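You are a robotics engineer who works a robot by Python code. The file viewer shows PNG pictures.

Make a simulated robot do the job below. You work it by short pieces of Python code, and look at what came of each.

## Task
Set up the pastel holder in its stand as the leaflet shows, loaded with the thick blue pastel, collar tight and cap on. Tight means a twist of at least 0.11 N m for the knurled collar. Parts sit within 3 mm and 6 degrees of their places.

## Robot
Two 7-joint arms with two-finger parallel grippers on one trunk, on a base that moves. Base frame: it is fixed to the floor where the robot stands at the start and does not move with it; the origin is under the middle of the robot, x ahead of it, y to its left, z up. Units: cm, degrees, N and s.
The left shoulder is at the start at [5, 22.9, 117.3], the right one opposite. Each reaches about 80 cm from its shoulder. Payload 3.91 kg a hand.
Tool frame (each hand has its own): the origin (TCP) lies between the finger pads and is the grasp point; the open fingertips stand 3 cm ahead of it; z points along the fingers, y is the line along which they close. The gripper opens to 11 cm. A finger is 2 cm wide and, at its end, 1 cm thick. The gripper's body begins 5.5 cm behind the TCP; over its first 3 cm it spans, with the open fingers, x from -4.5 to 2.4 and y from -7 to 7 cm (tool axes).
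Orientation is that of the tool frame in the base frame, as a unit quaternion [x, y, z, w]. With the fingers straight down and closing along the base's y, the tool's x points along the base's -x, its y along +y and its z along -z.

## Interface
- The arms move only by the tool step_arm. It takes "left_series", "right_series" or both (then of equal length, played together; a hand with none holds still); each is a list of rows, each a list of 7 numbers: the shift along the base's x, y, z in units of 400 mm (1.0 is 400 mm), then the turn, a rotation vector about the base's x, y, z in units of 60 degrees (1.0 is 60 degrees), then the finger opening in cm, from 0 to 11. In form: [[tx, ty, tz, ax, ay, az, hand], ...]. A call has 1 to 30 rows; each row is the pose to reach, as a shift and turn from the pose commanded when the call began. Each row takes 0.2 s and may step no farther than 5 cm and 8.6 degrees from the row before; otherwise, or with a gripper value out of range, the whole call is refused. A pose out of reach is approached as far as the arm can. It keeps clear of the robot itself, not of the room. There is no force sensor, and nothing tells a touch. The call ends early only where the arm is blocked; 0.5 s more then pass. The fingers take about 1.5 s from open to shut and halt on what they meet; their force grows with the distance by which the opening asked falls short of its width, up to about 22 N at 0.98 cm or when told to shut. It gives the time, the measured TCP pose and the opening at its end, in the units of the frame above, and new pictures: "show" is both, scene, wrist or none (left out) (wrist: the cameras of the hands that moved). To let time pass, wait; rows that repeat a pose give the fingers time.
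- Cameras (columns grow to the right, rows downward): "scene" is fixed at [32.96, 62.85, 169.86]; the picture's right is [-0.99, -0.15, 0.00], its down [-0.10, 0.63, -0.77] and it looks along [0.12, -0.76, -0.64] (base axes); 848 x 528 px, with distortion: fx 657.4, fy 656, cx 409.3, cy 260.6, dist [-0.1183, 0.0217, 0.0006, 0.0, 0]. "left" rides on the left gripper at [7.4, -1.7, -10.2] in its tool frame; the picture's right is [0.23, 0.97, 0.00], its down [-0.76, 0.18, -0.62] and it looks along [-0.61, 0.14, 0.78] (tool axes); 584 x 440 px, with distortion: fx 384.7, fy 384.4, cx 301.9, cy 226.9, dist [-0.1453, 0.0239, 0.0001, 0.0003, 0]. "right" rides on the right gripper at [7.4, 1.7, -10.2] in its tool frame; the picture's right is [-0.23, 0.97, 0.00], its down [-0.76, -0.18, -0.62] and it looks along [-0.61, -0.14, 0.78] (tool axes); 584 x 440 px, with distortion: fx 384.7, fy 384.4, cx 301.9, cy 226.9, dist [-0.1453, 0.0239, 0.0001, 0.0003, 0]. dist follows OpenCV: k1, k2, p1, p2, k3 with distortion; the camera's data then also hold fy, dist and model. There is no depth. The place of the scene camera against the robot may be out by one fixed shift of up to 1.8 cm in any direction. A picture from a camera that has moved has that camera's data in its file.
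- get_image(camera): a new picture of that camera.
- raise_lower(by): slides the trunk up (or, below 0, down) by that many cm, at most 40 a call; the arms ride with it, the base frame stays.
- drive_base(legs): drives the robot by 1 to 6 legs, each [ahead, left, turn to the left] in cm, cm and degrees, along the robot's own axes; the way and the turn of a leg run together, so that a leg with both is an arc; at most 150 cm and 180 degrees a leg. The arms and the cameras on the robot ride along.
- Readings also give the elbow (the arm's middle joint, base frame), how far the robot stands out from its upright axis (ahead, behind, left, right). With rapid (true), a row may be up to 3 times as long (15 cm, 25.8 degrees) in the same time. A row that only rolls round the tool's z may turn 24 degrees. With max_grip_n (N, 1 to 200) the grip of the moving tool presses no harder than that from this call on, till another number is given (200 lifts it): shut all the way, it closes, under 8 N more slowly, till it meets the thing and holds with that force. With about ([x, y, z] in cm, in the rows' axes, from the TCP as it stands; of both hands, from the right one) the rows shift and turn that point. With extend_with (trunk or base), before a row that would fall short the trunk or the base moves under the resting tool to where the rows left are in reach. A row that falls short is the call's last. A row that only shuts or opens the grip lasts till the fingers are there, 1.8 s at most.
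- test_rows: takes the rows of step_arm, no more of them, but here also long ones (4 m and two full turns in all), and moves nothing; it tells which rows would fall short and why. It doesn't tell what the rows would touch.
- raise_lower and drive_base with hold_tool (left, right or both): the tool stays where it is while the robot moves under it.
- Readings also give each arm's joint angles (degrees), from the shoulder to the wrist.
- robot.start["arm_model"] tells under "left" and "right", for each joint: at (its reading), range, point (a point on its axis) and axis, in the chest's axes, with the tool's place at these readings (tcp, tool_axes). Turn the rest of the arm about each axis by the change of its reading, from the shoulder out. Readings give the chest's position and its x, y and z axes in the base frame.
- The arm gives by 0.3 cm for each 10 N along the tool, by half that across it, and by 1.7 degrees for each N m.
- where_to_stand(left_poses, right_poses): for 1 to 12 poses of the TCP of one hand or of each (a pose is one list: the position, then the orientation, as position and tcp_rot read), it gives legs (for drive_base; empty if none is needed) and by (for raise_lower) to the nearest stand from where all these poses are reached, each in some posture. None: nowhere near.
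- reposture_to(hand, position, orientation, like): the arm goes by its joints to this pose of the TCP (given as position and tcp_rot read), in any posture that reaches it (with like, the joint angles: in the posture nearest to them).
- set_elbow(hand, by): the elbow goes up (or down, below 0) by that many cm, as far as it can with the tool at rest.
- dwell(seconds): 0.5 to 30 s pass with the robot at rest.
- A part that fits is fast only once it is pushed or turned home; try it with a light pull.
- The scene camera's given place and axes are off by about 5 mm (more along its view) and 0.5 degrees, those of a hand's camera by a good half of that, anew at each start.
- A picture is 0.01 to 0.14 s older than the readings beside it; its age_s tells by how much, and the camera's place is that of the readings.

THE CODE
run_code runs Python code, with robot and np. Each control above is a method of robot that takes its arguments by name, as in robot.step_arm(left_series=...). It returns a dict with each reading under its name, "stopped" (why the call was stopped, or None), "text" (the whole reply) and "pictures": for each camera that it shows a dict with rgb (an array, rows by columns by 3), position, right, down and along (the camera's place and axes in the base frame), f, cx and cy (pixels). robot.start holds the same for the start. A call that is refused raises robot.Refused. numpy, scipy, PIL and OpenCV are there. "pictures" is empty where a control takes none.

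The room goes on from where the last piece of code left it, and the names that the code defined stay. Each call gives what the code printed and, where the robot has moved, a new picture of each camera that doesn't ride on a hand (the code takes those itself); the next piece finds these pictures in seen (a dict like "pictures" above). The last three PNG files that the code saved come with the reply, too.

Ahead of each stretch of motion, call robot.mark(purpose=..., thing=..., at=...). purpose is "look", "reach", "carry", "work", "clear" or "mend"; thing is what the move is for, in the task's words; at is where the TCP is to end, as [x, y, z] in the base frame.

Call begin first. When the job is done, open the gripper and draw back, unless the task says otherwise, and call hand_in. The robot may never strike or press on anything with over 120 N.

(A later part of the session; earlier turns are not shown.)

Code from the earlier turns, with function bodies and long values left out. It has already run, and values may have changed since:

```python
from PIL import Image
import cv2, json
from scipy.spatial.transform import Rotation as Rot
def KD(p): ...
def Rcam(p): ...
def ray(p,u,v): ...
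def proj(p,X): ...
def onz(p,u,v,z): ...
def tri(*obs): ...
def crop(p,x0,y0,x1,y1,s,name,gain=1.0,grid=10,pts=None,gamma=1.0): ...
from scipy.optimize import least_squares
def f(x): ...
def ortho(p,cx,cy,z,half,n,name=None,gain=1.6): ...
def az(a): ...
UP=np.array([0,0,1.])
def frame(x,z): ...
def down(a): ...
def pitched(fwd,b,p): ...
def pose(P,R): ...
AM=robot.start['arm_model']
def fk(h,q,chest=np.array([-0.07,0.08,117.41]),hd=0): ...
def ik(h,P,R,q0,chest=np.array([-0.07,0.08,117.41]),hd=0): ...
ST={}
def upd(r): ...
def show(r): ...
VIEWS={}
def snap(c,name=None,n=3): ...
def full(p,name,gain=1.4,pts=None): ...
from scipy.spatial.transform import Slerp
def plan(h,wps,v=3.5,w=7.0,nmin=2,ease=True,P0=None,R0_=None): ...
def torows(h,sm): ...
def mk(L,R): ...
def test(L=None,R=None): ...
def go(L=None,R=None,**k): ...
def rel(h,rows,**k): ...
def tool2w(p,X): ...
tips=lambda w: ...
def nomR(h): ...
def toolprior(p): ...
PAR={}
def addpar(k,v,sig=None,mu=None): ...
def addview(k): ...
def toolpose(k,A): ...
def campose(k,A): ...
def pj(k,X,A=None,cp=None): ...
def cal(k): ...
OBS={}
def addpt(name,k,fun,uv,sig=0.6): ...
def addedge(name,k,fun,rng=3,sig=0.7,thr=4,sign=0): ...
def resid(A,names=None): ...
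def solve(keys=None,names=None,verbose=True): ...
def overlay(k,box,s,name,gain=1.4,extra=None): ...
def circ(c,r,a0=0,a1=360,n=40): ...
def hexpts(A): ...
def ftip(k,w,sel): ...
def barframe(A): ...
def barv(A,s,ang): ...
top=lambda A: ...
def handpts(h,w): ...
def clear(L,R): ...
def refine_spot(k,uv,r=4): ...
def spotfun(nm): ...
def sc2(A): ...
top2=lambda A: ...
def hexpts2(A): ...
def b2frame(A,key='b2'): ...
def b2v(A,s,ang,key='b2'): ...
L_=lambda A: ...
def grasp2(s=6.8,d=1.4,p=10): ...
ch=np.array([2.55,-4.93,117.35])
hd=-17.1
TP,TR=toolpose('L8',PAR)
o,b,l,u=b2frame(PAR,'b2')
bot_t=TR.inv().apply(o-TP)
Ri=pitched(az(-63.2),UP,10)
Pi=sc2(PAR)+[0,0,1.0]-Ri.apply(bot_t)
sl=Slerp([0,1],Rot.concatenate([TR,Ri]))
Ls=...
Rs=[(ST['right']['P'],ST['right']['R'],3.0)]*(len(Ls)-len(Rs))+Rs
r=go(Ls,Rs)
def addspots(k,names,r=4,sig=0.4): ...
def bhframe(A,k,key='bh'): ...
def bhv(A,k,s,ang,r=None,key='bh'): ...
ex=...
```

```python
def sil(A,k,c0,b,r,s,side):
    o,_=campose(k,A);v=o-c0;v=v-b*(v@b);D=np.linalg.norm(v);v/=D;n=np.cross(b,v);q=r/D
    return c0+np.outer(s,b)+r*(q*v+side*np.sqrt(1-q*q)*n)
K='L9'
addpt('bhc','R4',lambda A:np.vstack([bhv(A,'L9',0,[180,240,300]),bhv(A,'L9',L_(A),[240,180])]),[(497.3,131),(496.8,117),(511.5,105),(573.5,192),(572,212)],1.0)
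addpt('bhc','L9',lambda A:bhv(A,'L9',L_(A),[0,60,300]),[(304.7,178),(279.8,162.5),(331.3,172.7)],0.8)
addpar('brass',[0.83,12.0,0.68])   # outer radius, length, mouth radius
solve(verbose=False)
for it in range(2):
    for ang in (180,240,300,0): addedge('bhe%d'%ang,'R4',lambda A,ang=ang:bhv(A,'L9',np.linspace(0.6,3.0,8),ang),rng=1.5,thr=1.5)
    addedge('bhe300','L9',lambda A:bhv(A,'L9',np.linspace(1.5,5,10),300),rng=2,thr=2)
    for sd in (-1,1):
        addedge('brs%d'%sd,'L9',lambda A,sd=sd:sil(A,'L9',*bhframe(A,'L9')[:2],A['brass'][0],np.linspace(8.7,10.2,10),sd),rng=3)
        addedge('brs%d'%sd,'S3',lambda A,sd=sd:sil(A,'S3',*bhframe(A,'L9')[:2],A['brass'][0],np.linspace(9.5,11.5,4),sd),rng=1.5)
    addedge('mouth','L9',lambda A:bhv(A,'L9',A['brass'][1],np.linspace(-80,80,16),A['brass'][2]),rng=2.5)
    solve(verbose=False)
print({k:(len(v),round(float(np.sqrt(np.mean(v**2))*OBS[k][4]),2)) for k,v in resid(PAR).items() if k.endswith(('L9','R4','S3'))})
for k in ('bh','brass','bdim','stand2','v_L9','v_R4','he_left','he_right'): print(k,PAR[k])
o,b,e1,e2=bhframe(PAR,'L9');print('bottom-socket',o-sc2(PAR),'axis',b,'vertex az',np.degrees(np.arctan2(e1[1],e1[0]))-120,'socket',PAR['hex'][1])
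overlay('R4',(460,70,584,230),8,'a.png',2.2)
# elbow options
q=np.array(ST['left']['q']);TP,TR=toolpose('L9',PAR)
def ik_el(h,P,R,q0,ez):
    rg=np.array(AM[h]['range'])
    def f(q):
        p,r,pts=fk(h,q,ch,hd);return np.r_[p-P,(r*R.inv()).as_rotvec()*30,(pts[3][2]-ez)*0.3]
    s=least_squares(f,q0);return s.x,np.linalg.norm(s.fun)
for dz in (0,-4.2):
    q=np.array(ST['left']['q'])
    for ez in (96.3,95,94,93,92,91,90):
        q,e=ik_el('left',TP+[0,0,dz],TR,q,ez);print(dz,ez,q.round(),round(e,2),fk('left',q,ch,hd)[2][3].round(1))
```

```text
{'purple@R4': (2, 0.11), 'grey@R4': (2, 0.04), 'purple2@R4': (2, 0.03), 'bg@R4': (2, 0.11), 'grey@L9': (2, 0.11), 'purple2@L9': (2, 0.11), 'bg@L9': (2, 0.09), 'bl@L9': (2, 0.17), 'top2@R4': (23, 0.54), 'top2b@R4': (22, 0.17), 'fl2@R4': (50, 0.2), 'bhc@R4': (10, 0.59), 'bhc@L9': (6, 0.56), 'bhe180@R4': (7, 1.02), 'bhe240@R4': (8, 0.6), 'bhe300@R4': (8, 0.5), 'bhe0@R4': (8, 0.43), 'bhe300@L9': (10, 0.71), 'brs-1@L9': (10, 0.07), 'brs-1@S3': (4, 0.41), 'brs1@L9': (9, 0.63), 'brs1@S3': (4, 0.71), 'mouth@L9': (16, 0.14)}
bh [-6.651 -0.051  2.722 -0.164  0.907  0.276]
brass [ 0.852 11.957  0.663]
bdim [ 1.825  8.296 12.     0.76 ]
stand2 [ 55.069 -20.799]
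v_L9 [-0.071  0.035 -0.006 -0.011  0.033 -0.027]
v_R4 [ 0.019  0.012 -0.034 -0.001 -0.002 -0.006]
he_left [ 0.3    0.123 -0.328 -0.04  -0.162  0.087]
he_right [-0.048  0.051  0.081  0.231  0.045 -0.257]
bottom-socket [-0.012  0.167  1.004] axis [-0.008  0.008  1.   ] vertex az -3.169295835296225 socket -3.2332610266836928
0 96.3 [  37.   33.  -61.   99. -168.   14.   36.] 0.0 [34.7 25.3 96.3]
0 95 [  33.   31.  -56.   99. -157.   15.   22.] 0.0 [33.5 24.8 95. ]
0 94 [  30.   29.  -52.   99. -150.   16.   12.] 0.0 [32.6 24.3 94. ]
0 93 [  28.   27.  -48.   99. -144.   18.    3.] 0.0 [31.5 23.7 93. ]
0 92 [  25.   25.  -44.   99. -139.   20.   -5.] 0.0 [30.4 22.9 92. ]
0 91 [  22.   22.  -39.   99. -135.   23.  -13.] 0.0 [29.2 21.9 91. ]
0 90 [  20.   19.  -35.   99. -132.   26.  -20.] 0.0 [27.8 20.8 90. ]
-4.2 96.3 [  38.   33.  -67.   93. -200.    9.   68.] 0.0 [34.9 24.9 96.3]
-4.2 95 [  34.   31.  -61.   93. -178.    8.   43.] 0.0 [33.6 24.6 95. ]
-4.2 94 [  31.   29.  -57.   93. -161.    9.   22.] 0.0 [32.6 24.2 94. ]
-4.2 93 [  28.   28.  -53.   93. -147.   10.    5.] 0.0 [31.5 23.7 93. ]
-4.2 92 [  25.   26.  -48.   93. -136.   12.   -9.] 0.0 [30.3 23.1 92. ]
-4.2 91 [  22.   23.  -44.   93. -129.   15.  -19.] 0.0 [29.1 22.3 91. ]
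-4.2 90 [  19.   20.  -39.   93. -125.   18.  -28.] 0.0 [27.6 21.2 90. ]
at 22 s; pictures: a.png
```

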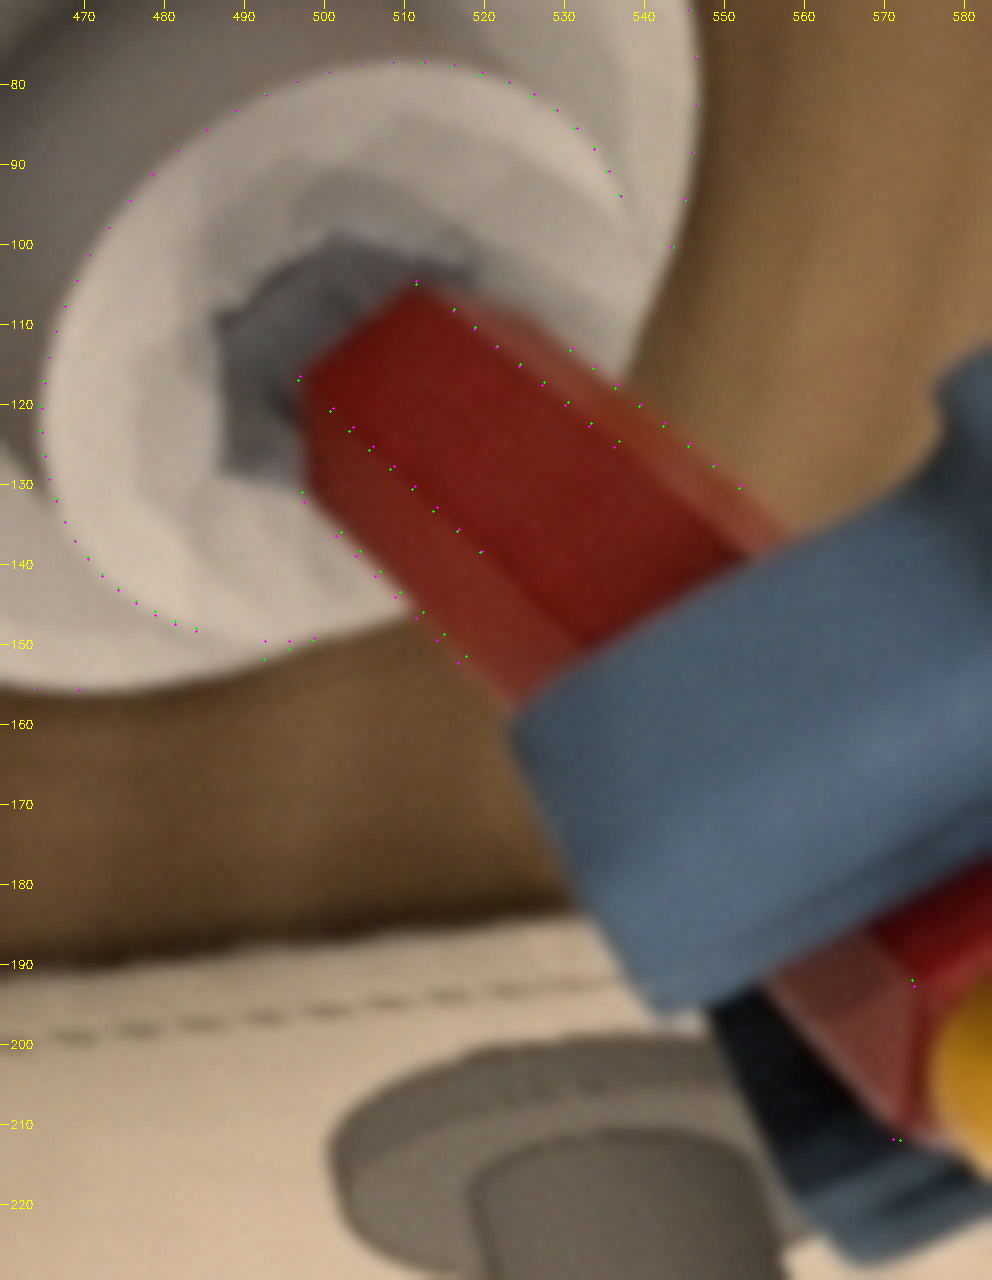

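```python
r=upd(robot.set_elbow(hand='left',by=-5));show(r);print(r['left_elbow'])
def track_barrel(kl,kr,rng=2.5,srange=(0.6,3.0),corners=True):
    snap('left',kl);addview(kl);snap('right',kr);addview(kr)
    n0=set(OBS)
    addspots(kr,['purple','grey','purple2','bg']);addspots(kl,['grey','purple2','bg','bl'])
    addedge('fl2',kr,lambda A:circ([*A['stand2'],A['sdim'][2]],A['sdim'][1],110,340,50),rng=3)
    solve(['v_'+kl,'v_'+kr],[n for n in OBS if n not in n0],verbose=False)
    for ang in (180,240,300,0): addedge('bhe%d'%ang,kr,lambda A,ang=ang:bhv(A,kl,np.linspace(*srange,8),ang),rng=1.5,thr=1.5)
    solve(['v_'+kl,'v_'+kr],[n for n in OBS if n not in n0],verbose=False)
    o,b,e1,e2=bhframe(PAR,kl);print('bottom-socket',o-sc2(PAR),'axis',b,'vertex az',np.degrees(np.arctan2(e1[1],e1[0]))-120,PAR['v_'+kl])
    return o,b
o,b=track_barrel('L10','R5')
overlay('R5',(460,70,584,230),6,'a.png',2.2)
```

```text
t 23.2 stopped None
left [ 54.43 -19.36  92.14] x [ 0.082 -0.16   0.984] z [ 0.443 -0.878 -0.18 ] w 1.67 [23.1, 23.2, -40.3, 99.3, -135.9, 22.4, -11.3]
right [ 49.51 -32.07  96.02] x [-0.99   0.14   0.004] z [-0.004  0.    -1.   ] w 2.96 [81.5, 26.0, -81.2, 79.9, -98.3, 93.7, -135.9]
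[29.46, 22.19, 91.16]
purple [-0.  -0.7]; grey [-0.7 -0.2]; purple2 [-0.8 -0.2]; bg [-0.7 -0.2]; 
grey [-1.3 -0.5]; purple2 [-0.9 -0.4]; bg [-1.1 -0.4]; bl [-1.5 -0.8]; 
bottom-socket [-0.054  0.132  1.043] axis [-0.006  0.008  1.   ] vertex az -3.398207983150968 [-0.069  0.007  0.017 -0.007  0.049 -0.051]
at 23 s; pictures: scene, a.png
```

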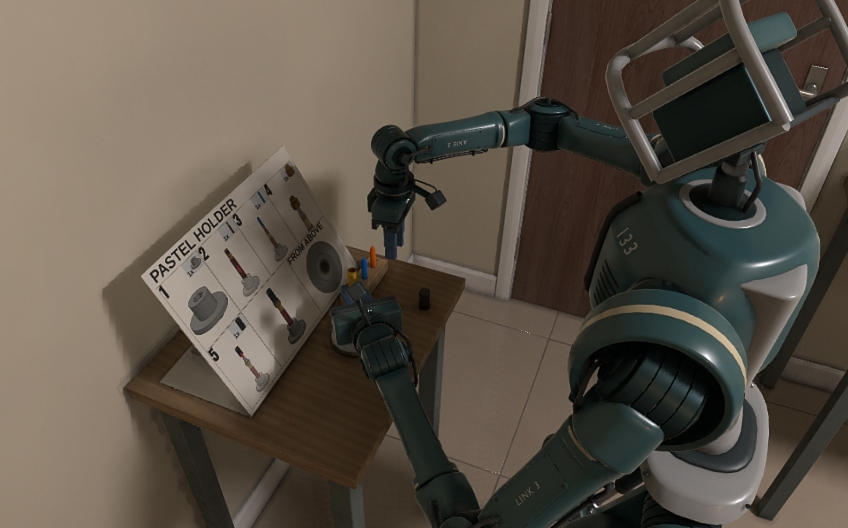

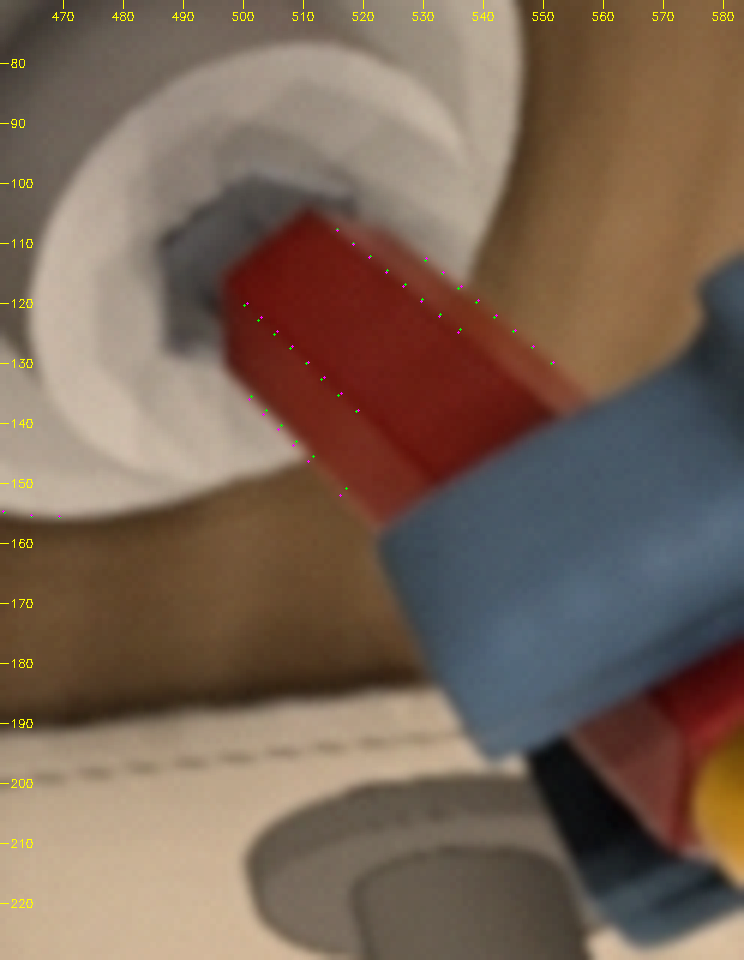

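```python
TP,TR=toolpose('L10',PAR)
rv=np.cross(b,UP);Q=Rot.from_rotvec(rv);rvd=np.degrees(rv)+[0,0,0.15]
d=(sc2(PAR)-o)+(Q.apply(TP-o)-(TP-o));print(d,rvd)
rows=[[d[0],d[1],d[2]+z,*rvd,0] for z in (0.7,0.35,0.1,-0.15,-0.4,-0.6)]
r=rel('left',rows)
o,b=track_barrel('L11','R6',srange=(1.6,3.2))
overlay('R6',(440,50,584,210),6,'a.png',2.2,extra=top2(PAR));crop(VIEWS['L11'],200,35,380,295,4,'b.png',1.5,pts=pj('L11',np.vstack([bhv(PAR,'L11',PAR['brass'][1],np.arange(0,360,15),PAR['brass'][2]),top2(PAR)])))
```

```text
[ 0.099 -0.185 -1.029] [0.431 0.365 0.15 ]
t 24.9 stopped None
left [ 54.38 -19.41  90.53] x [ 0.093 -0.164  0.982] z [ 0.446 -0.875 -0.188] w 1.67 [23.3, 23.1, -42.0, 96.5, -134.6, 19.8, -12.5]
right [ 49.51 -32.05  96.  ] x [-0.99   0.14   0.004] z [-0.004  0.    -1.   ] w 2.96 [81.5, 26.0, -81.2, 79.9, -98.3, 93.7, -135.9]
purple [-0.1 -0.6]; grey [-0.6 -0.3]; purple2 [-0.8 -0.3]; bg [-0.7 -0.3]; 
grey [0.2 0.1]; purple2 [0.3 0. ]; bg [-0.  -0.1]; bl [0.5 0.1]; 
bottom-socket [ 0.043  0.031 -0.652] axis [0.001 0.003 1.   ] vertex az -3.1372085598457033 [ 0.027 -0.045 -0.03   0.016 -0.006 -0.045]
at 25 s; pictures: scene, a.png, b.png
```

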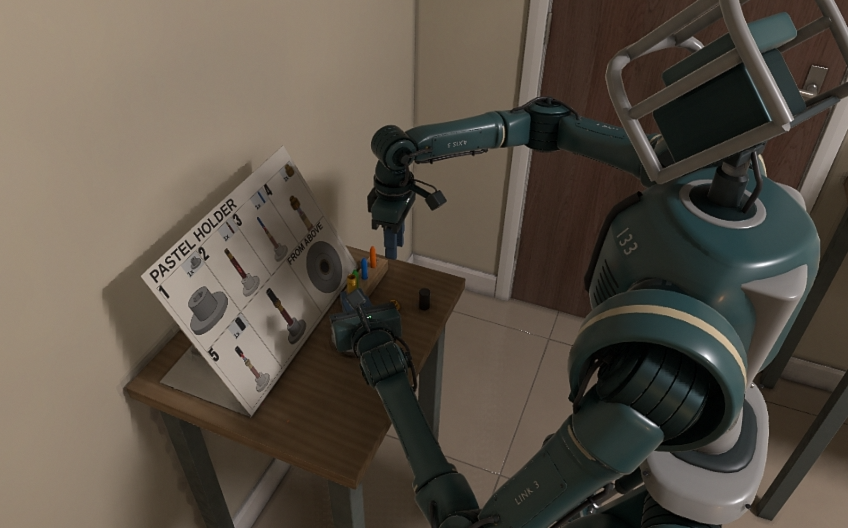

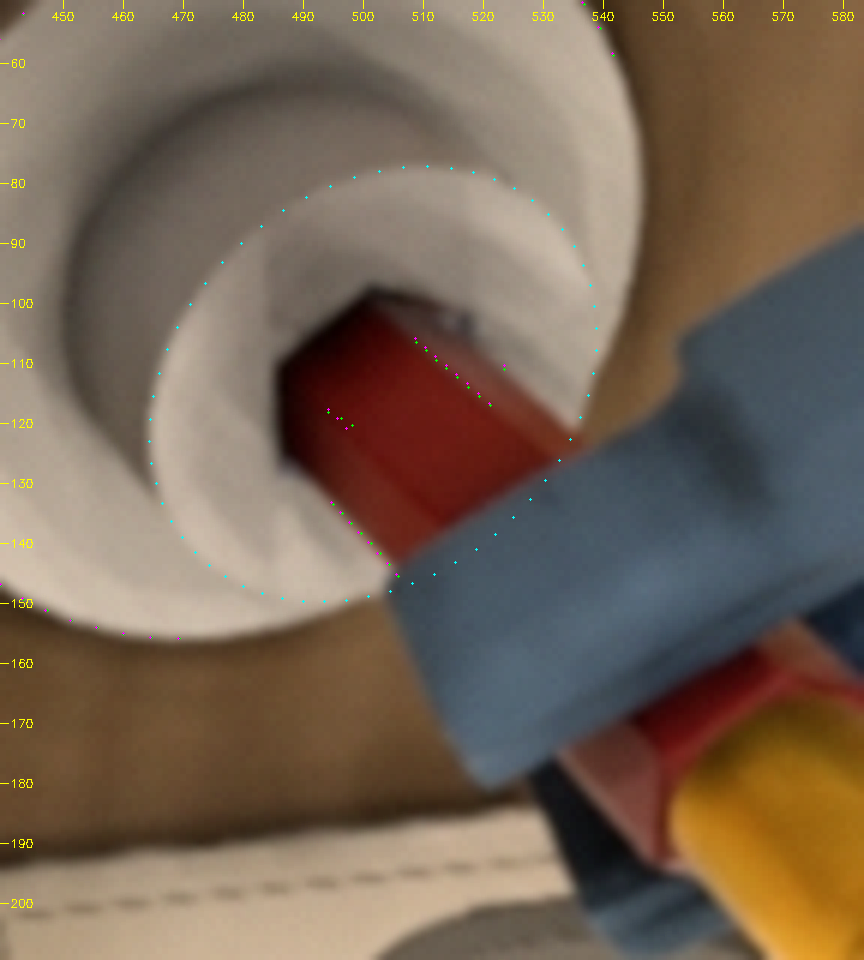

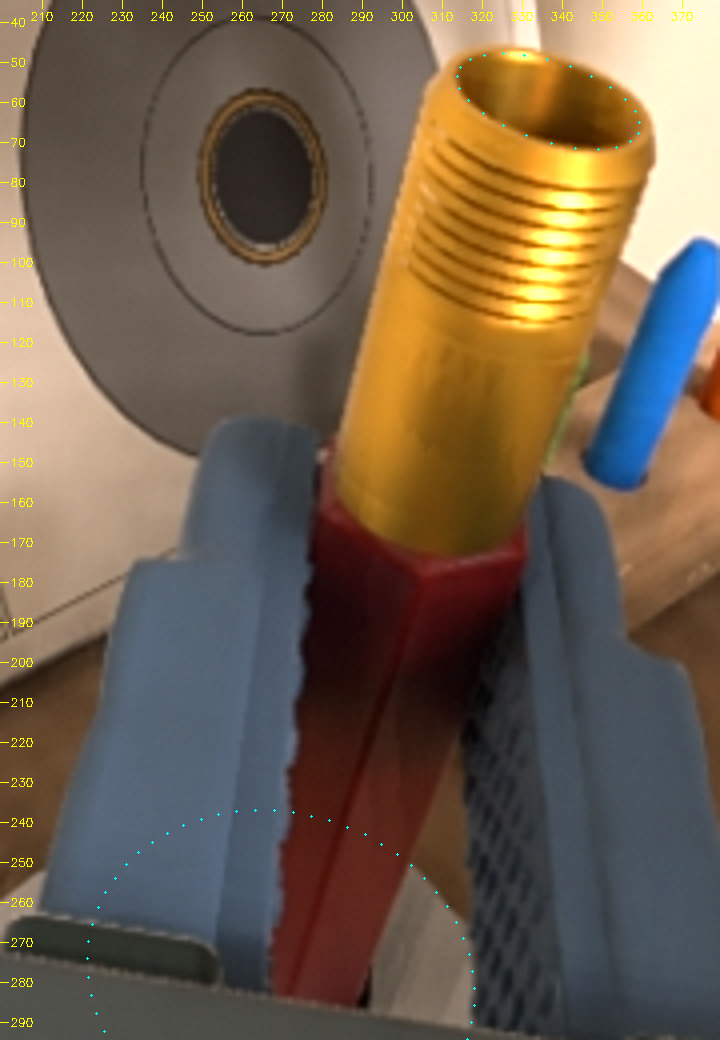

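```python
robot.mark(purpose='work',thing='pastel holder barrel',at=[54.38,-19.42,87.9])
r=rel('left',[[-0.02,-0.02,-z,0,0,0,0] for z in (0.5,1.1,1.7,2.15,2.45,2.6)])
o,b=track_barrel('L12','R7',srange=(3.5,4.5))
overlay('R7',(440,50,584,210),6,'a.png',2.2,extra=np.vstack([top2(PAR),bhv(PAR,'L12',PAR['brass'][1],np.arange(0,360,15),PAR['brass'][2])]));crop(VIEWS['L12'],200,35,380,295,4,'b.png',1.5,pts=pj('L12',np.vstack([bhv(PAR,'L12',PAR['brass'][1],np.arange(0,360,15),PAR['brass'][2]),top2(PAR)])))
```

```text
t 26.1 stopped None
left [ 54.46 -19.49  88.38] x [ 0.089 -0.159  0.983] z [ 0.447 -0.876 -0.182] w 1.67 [23.7, 23.9, -45.1, 93.0, -131.5, 14.9, -15.0]
right [ 49.48 -32.04  96.03] x [-0.99   0.14   0.002] z [-0.002  0.    -1.   ] w 2.96 [81.5, 26.0, -81.2, 79.9, -98.3, 93.7, -135.9]
purple [ 0.2 -0.6]; grey [-0.5 -0.2]; purple2 [-0.8 -0.2]; bg [-0.6 -0.2]; 
grey [ 0.1 -1.6]; purple2 [ 0.1 -1.7]; bg [ 0.1 -1.8]; bl [-0.  -1.8]; 
bottom-socket [ 0.035 -0.035 -2.871] axis [-0.001  0.007  1.   ] vertex az -3.151627373418023 [-0.041  0.029 -0.071  0.077 -0.001 -0.063]
at 26 s; pictures: scene, a.png, b.png
```

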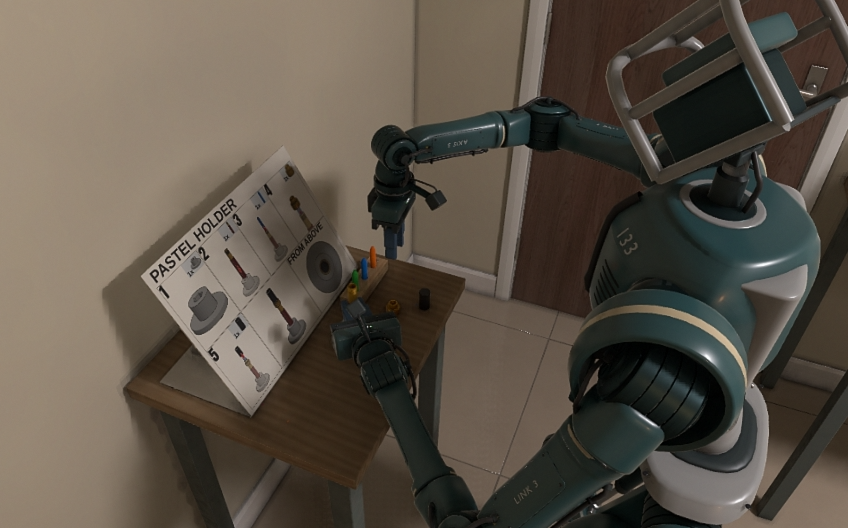

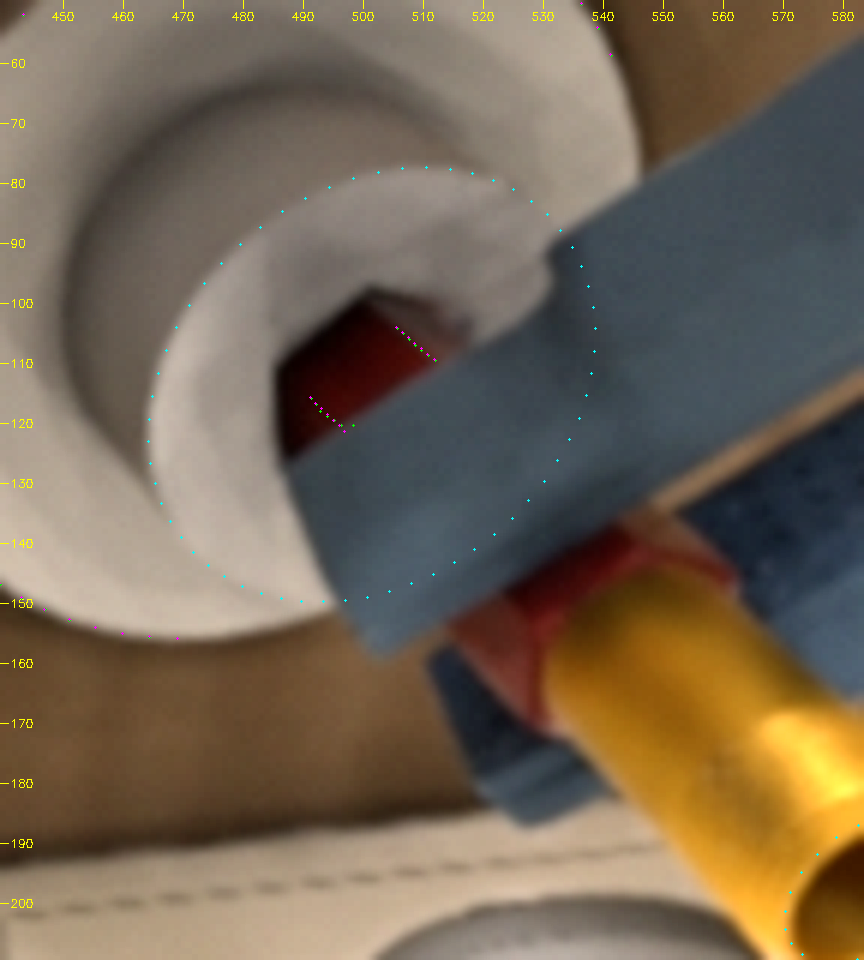

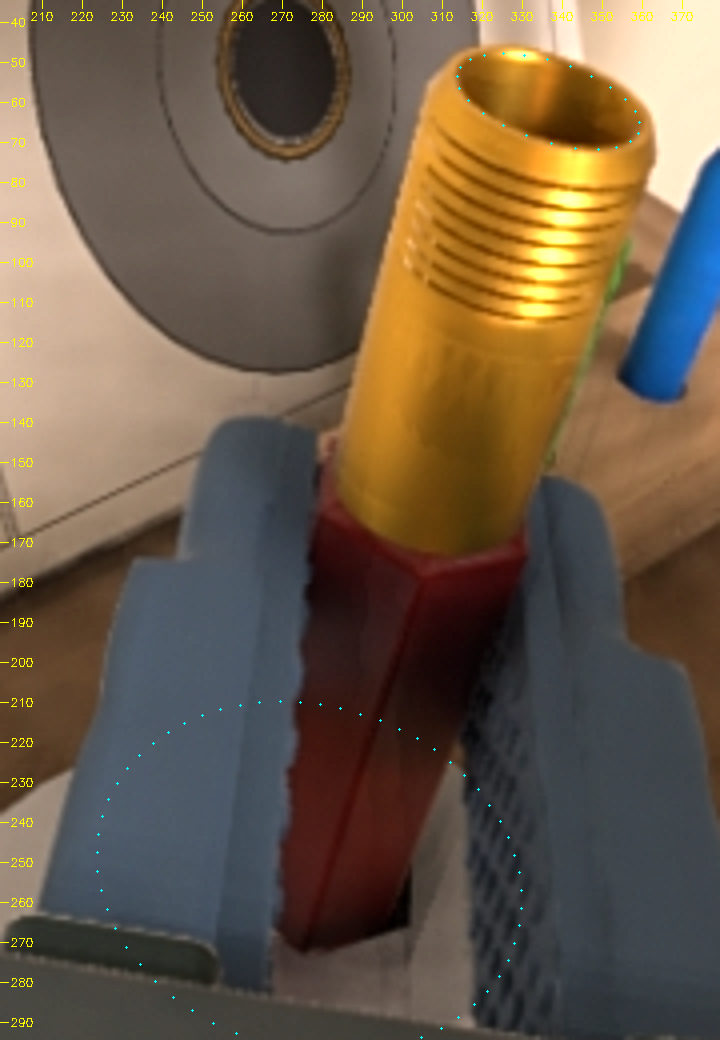

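```python
Cc,e=tri((cal('R3'),491,193),(cal('L5'),156,104),(cal('L9'),262,99.5),(cal('L11'),265.5,78.5));print(Cc,e)
c1=onz(cal('S0'),250.5,417,79.95);c2,e=tri((cal('S0'),358.3,267),(cal('L5'),229,120));print(c1,c2,e)
c3,e=tri((cal('L5'),149,235.5),(cal('L9'),203,210),(cal('L6'),151.5,43.5));print(c3,e)
c4,e=tri((cal('L5'),15,50.5),(cal('L9'),143,8));print(c4,e)
ex_=az(-103.3);ey=c4-c3;ey-=ex_*(ey@ex_);ey/=np.linalg.norm(ey);nrm=np.cross(ex_,ey);print(ey,nrm,(Cc-c3)@nrm,(c1-c3)@nrm,(c2-c3)@nrm)
def rect(k,x0,x1,y0,y1,s=60):
    X,Y=np.meshgrid(np.arange(x0,x1,1/s),np.arange(y1,y0,-1/s))
    P=c3+X.reshape(-1,1)*ex_+Y.reshape(-1,1)*ey;uv=pj(k,P).reshape(*X.shape,2).astype(np.float32)
    im=cv2.remap(VIEWS[k]['rgb'],uv[...,0],uv[...,1],cv2.INTER_CUBIC);im=np.clip(im*1.4,0,255).astype(np.uint8)
    for y in range(0,im.shape[0],50): cv2.line(im,(0,y),(10,y),(0,0,255),1);cv2.putText(im,str(y),(12,y+4),0,0.4,(0,0,255),1)
    return im
Image.fromarray(np.hstack([rect(k,-11.5,-3.5,-0.5,13,80) for k in ('L9','L11','L12')])).save('a.png')
Image.fromarray(np.hstack([rect(k,-11.5,-3.5,-0.5,13,80) for k in ('L6','R4')])).save('b.png')
```

```text
[ 63.95 -33.31  86.  ] [0.02, 0.03, 0.03, 0.02]
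[68.561  0.162 79.95 ] [ 59.   -40.89  80.33] [0.11, 0.11]
[ 62.77 -25.29  81.12] [0.02, 0.05, 0.03]
[ 69.38 -27.    92.35] [0.04, 0.04]
[ 0.505 -0.119  0.855] [-0.832  0.197  0.519] -0.023129507201496702 -0.4202900083734463 -0.3418845407402206
at 26 s; pictures: a.png, b.png
```

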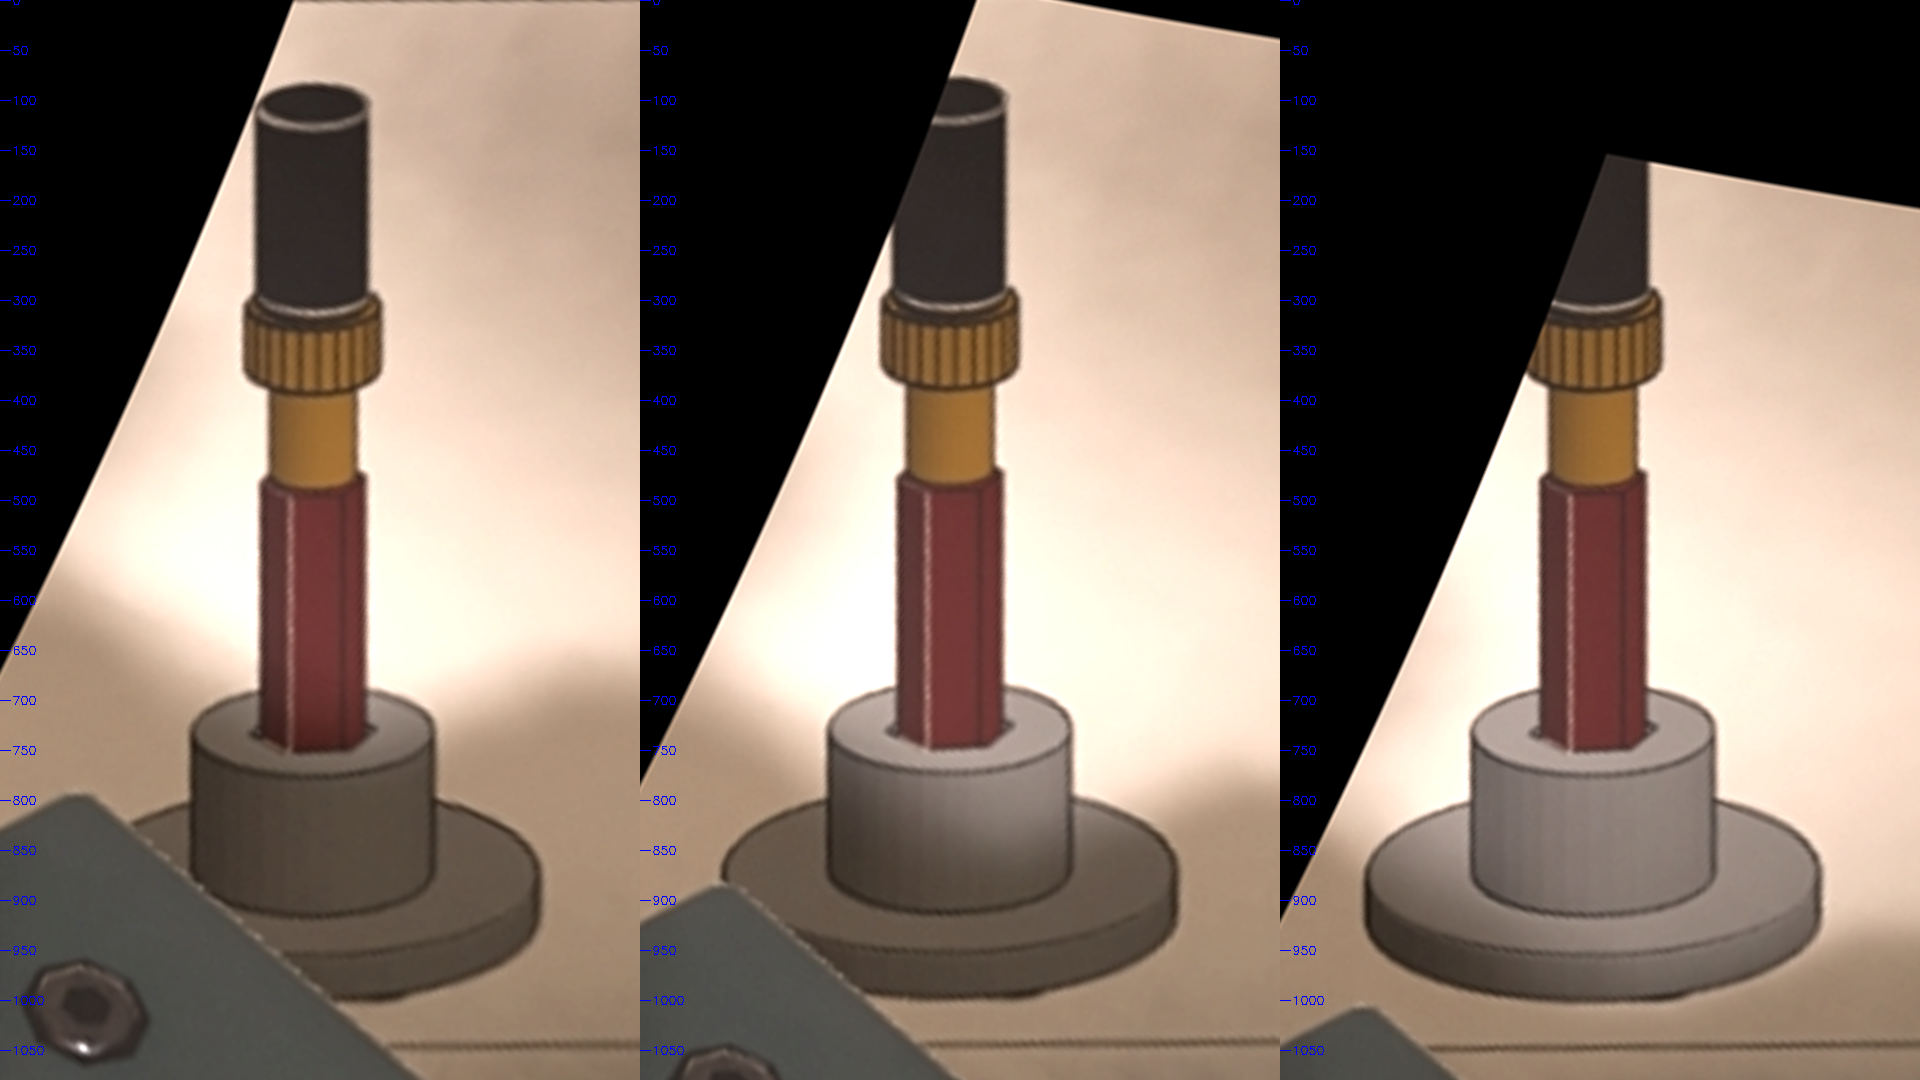

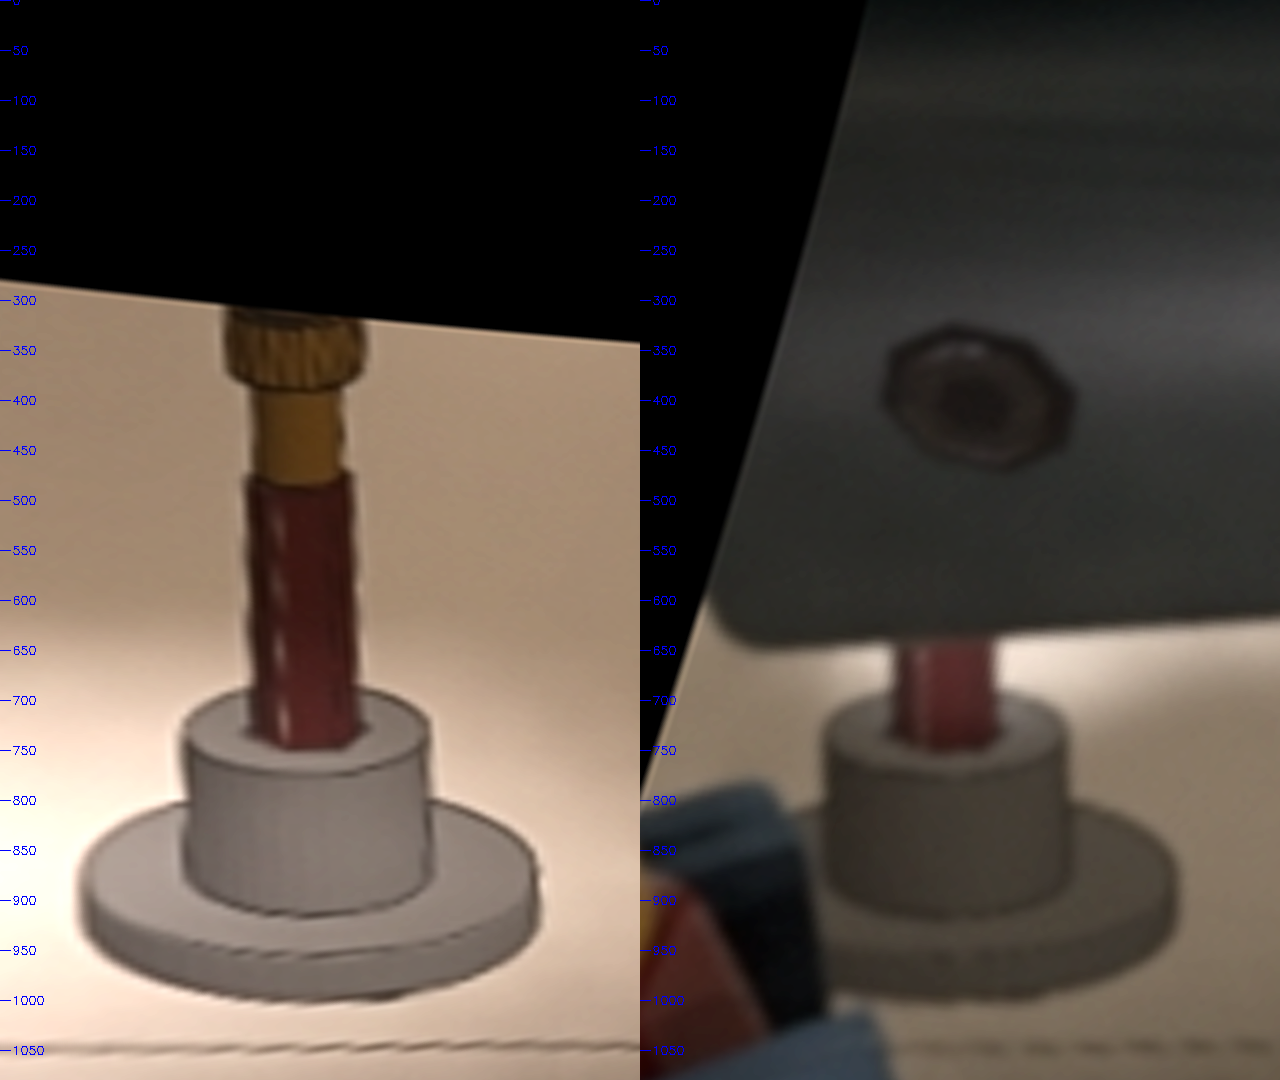

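```python
addpar('pas',[56.45,-35.32,0,0,0.58],[1,1,3,3,0.2])   # xy at z=85, lean x/y in deg, radius
def pasax(A):
    v=A['pas'];b=np.array([np.tan(np.radians(v[2])),np.tan(np.radians(v[3])),1]);return np.array([v[0],v[1],85.]),b/np.linalg.norm(b)
for it in range(2):
    for k,sds in (('R2',(-1,1)),('R3',(-1,1)),('R4',(-1,1)),('R7',(-1,1)),('L1',(-1,1)),('L11',(-1,1)),('L12',(-1,1)),('S2',(-1,1))):
        for sd in sds: addedge('pas%d'%sd,k,lambda A,k=k,sd=sd:sil(A,k,*pasax(A),A['pas'][4],np.linspace(-2.0,1.3,10),sd),rng=2.5 if k!='S2' else 1.2)
    solve(['pas'],[n for n in OBS if n.startswith('pas')],verbose=it)
c,b=pasax(PAR);print('top',c+b*2.5,'rack',c-b*2.5,PAR['btip'])
ims=[]
for k,box in (('R7',(260,165,325,245)),('L12',(340,55,405,145)),('L11',(330,80,395,170))):
    ex=np.vstack([circ(c+b*s,PAR['pas'][4],n=16) for s in (-2.55,1.5)]+[c+b*2.55])
    ims.append(crop(VIEWS[k],box[0],box[1],box[2],box[1]+90,8,None,1.6,pts=pj(k,ex)))
Image.fromarray(np.hstack(ims)).save('a.png')
Image.fromarray(np.hstack([rect(k,-25,-15,-0.5,13,80) for k in ('L6','S0')])).save('b.png')
Image.fromarray(rect('S0',-6,17,11,27,50)).save('c.png')
```

```text
pas [ 56.388 -35.356   0.027  -0.069   0.581] +- [0.01 0.01 0.41 0.35 0.  ]
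{'pas-1@R2': (10, 0.2), 'pas1@R2': (10, 0.2), 'pas-1@R3': (10, 0.14), 'pas1@R3': (10, 0.63), 'pas-1@R4': (10, 0.31), 'pas1@R4': (10, 0.19), 'pas-1@R7': (10, 0.28), 'pas1@R7': (10, 0.25), 'pas-1@L1': (10, 0.25), 'pas1@L1': (10, 0.29), 'pas-1@L11': (10, 0.12), 'pas1@L11': (10, 0.25), 'pas-1@L12': (10, 0.34), 'pas1@L12': (10, 0.37), 'pas-1@S2': (10, 0.17), 'pas1@S2': (10, 0.32)}
top [ 56.389 -35.359  87.5  ] rack [ 56.386 -35.353  82.5  ] [ 56.414 -35.319  87.551]
at 26 s; pictures: a.png, b.png, c.png
```

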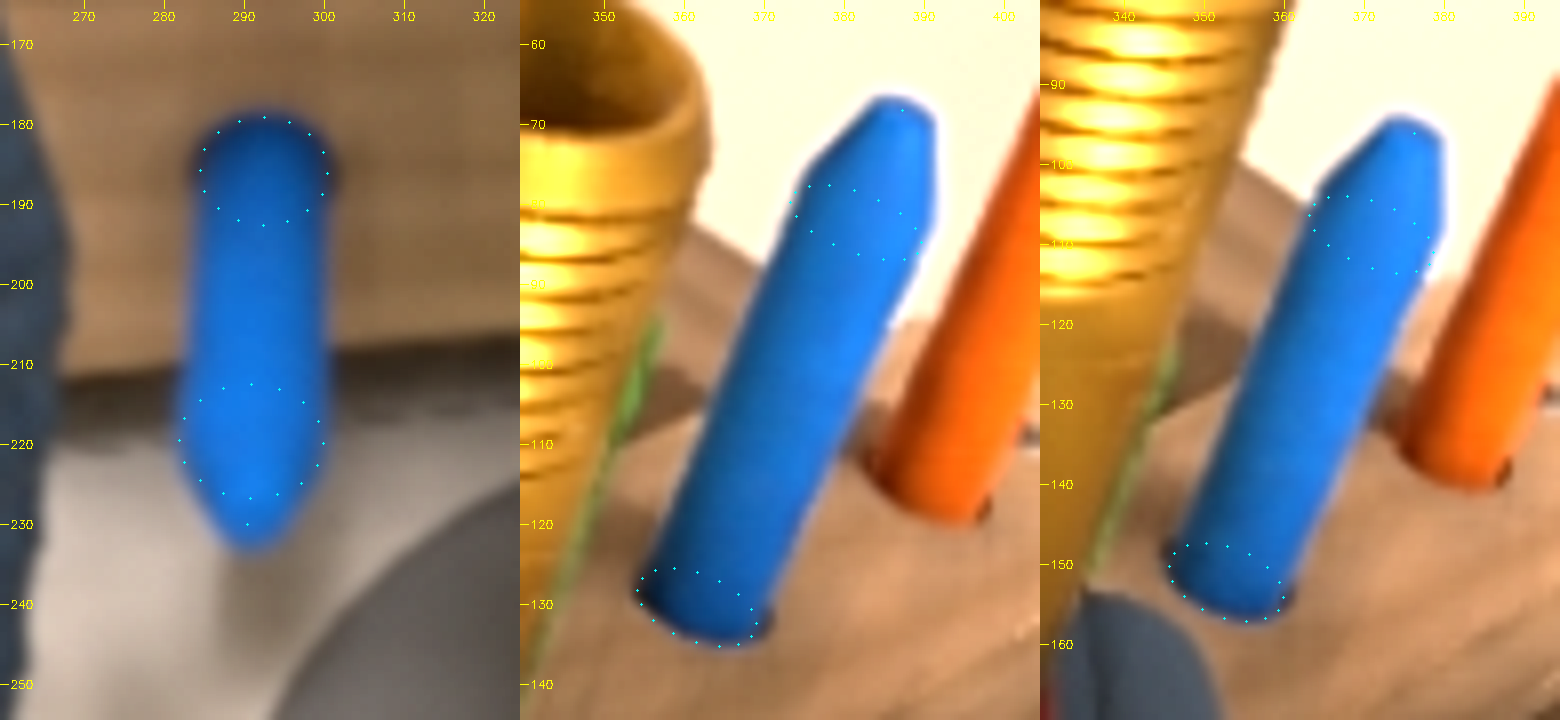

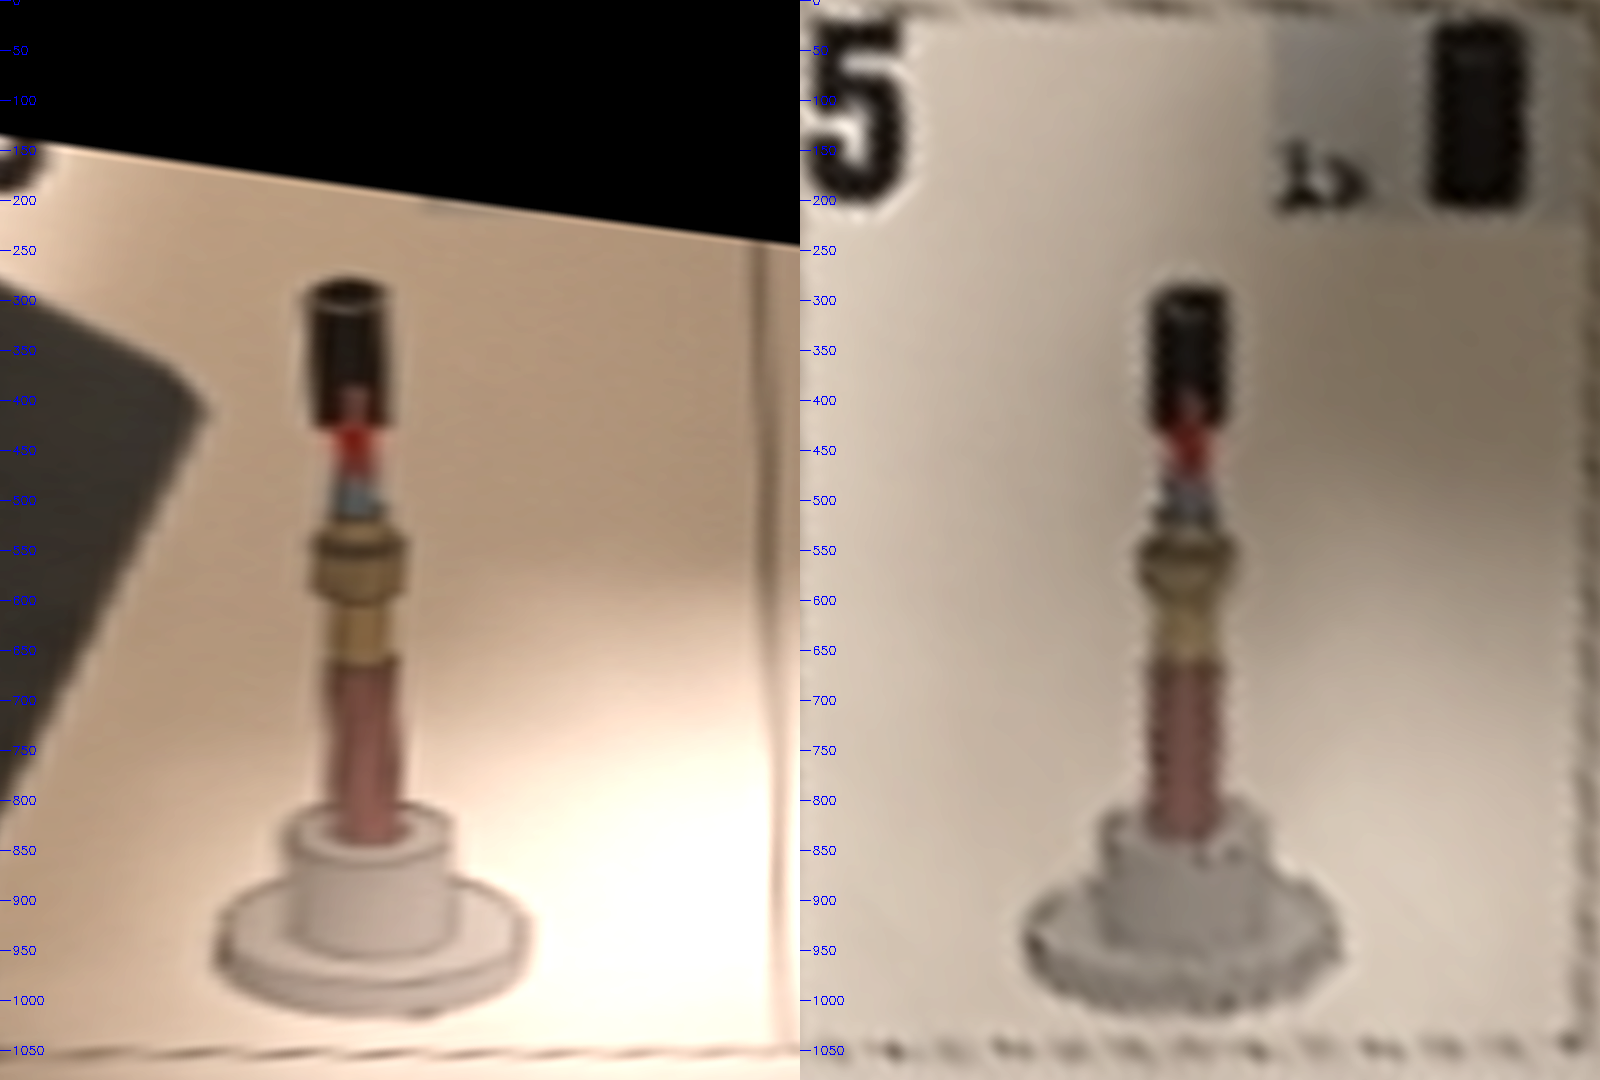

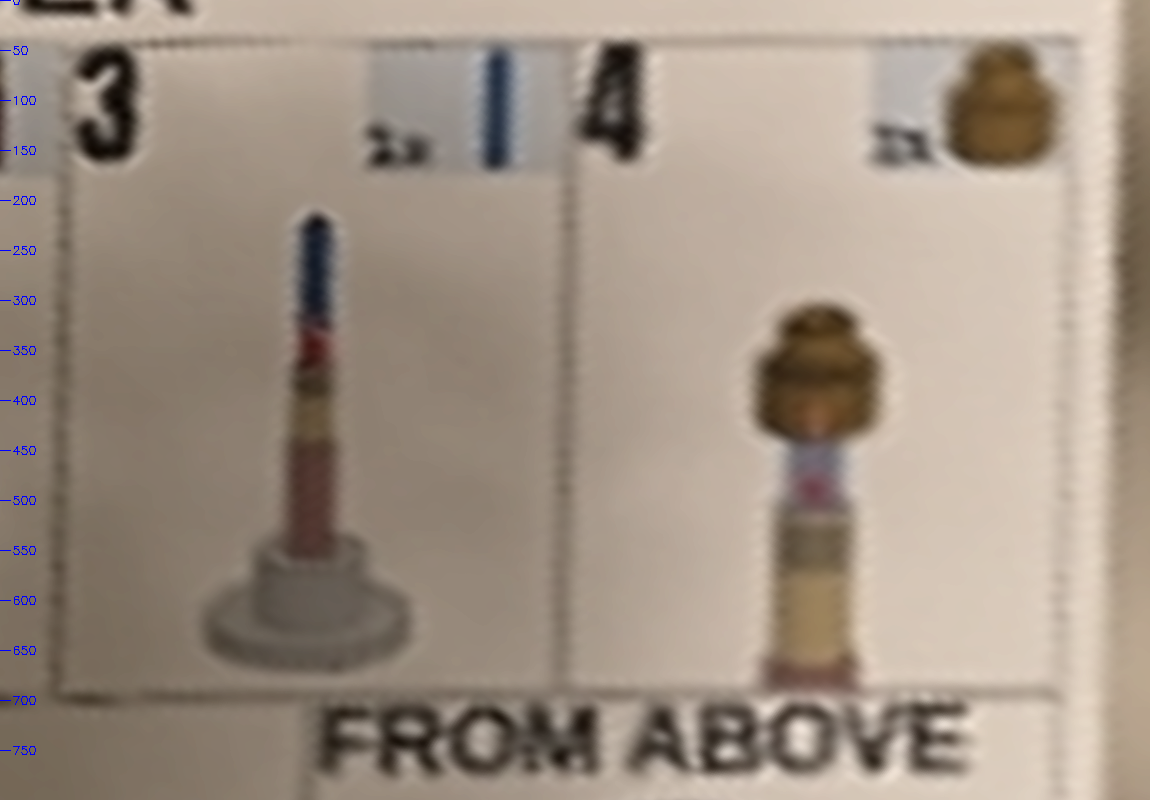

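```python
Pp=np.array([56.39,-35.355,88.25]);Rp=down(170)
ST['right']['P'],ST['right']['R']=toolpose('R7',PAR)
Rs=plan('right',[(Pp+[-1.5,0.7,5.5],Rp,2.8),(Pp+[0,0,3.0],Rp,2.6),(Pp,Rp,2.5)],v=1.8)
Ls=[(ST['left']['P']+[0,0,0.28*min(1,(i+1)/2)],ST['left']['R'],0) for i in range(len(Rs))]
print(clear(Ls,Rs))
robot.mark(purpose='reach',thing='thick blue pastel',at=list(map(float,Pp)))
r=go(Ls,Rs)
snap('right','R8');addview('R8');snap('left','L13');addview('L13')
c,b=pasax(PAR);ex=np.vstack([circ(c+b*s,PAR['pas'][4],n=16) for s in (-2.55,1.7)]+[c+b*2.55])
full(VIEWS['R8'],'a.png',pts=pj('R8',ex));full(VIEWS['L13'],'b.png',pts=pj('L13',ex))
TP,TR=toolpose('R8',PAR);print(TR.inv().apply(c-TP))
```

```text
[8.5 8.4 8.4 8.6 8.9 9.2 9.3 8.4 7.9]
t 28.4 stopped None
left [ 54.47 -19.51  88.38] x [ 0.09  -0.163  0.983] z [ 0.447 -0.875 -0.186] w 1.67 [23.7, 23.8, -44.9, 93.1, -131.7, 15.2, -15.0]
right [ 56.37 -35.27  88.1 ] x [-0.985  0.171 -0.001] z [ 0.003  0.006 -1.   ] w 2.59 [77.0, 13.9, -83.7, 48.3, -101.2, 83.8, -152.9]
[-0.058 -0.101  3.115]
at 28 s; pictures: scene, a.png, b.png
```

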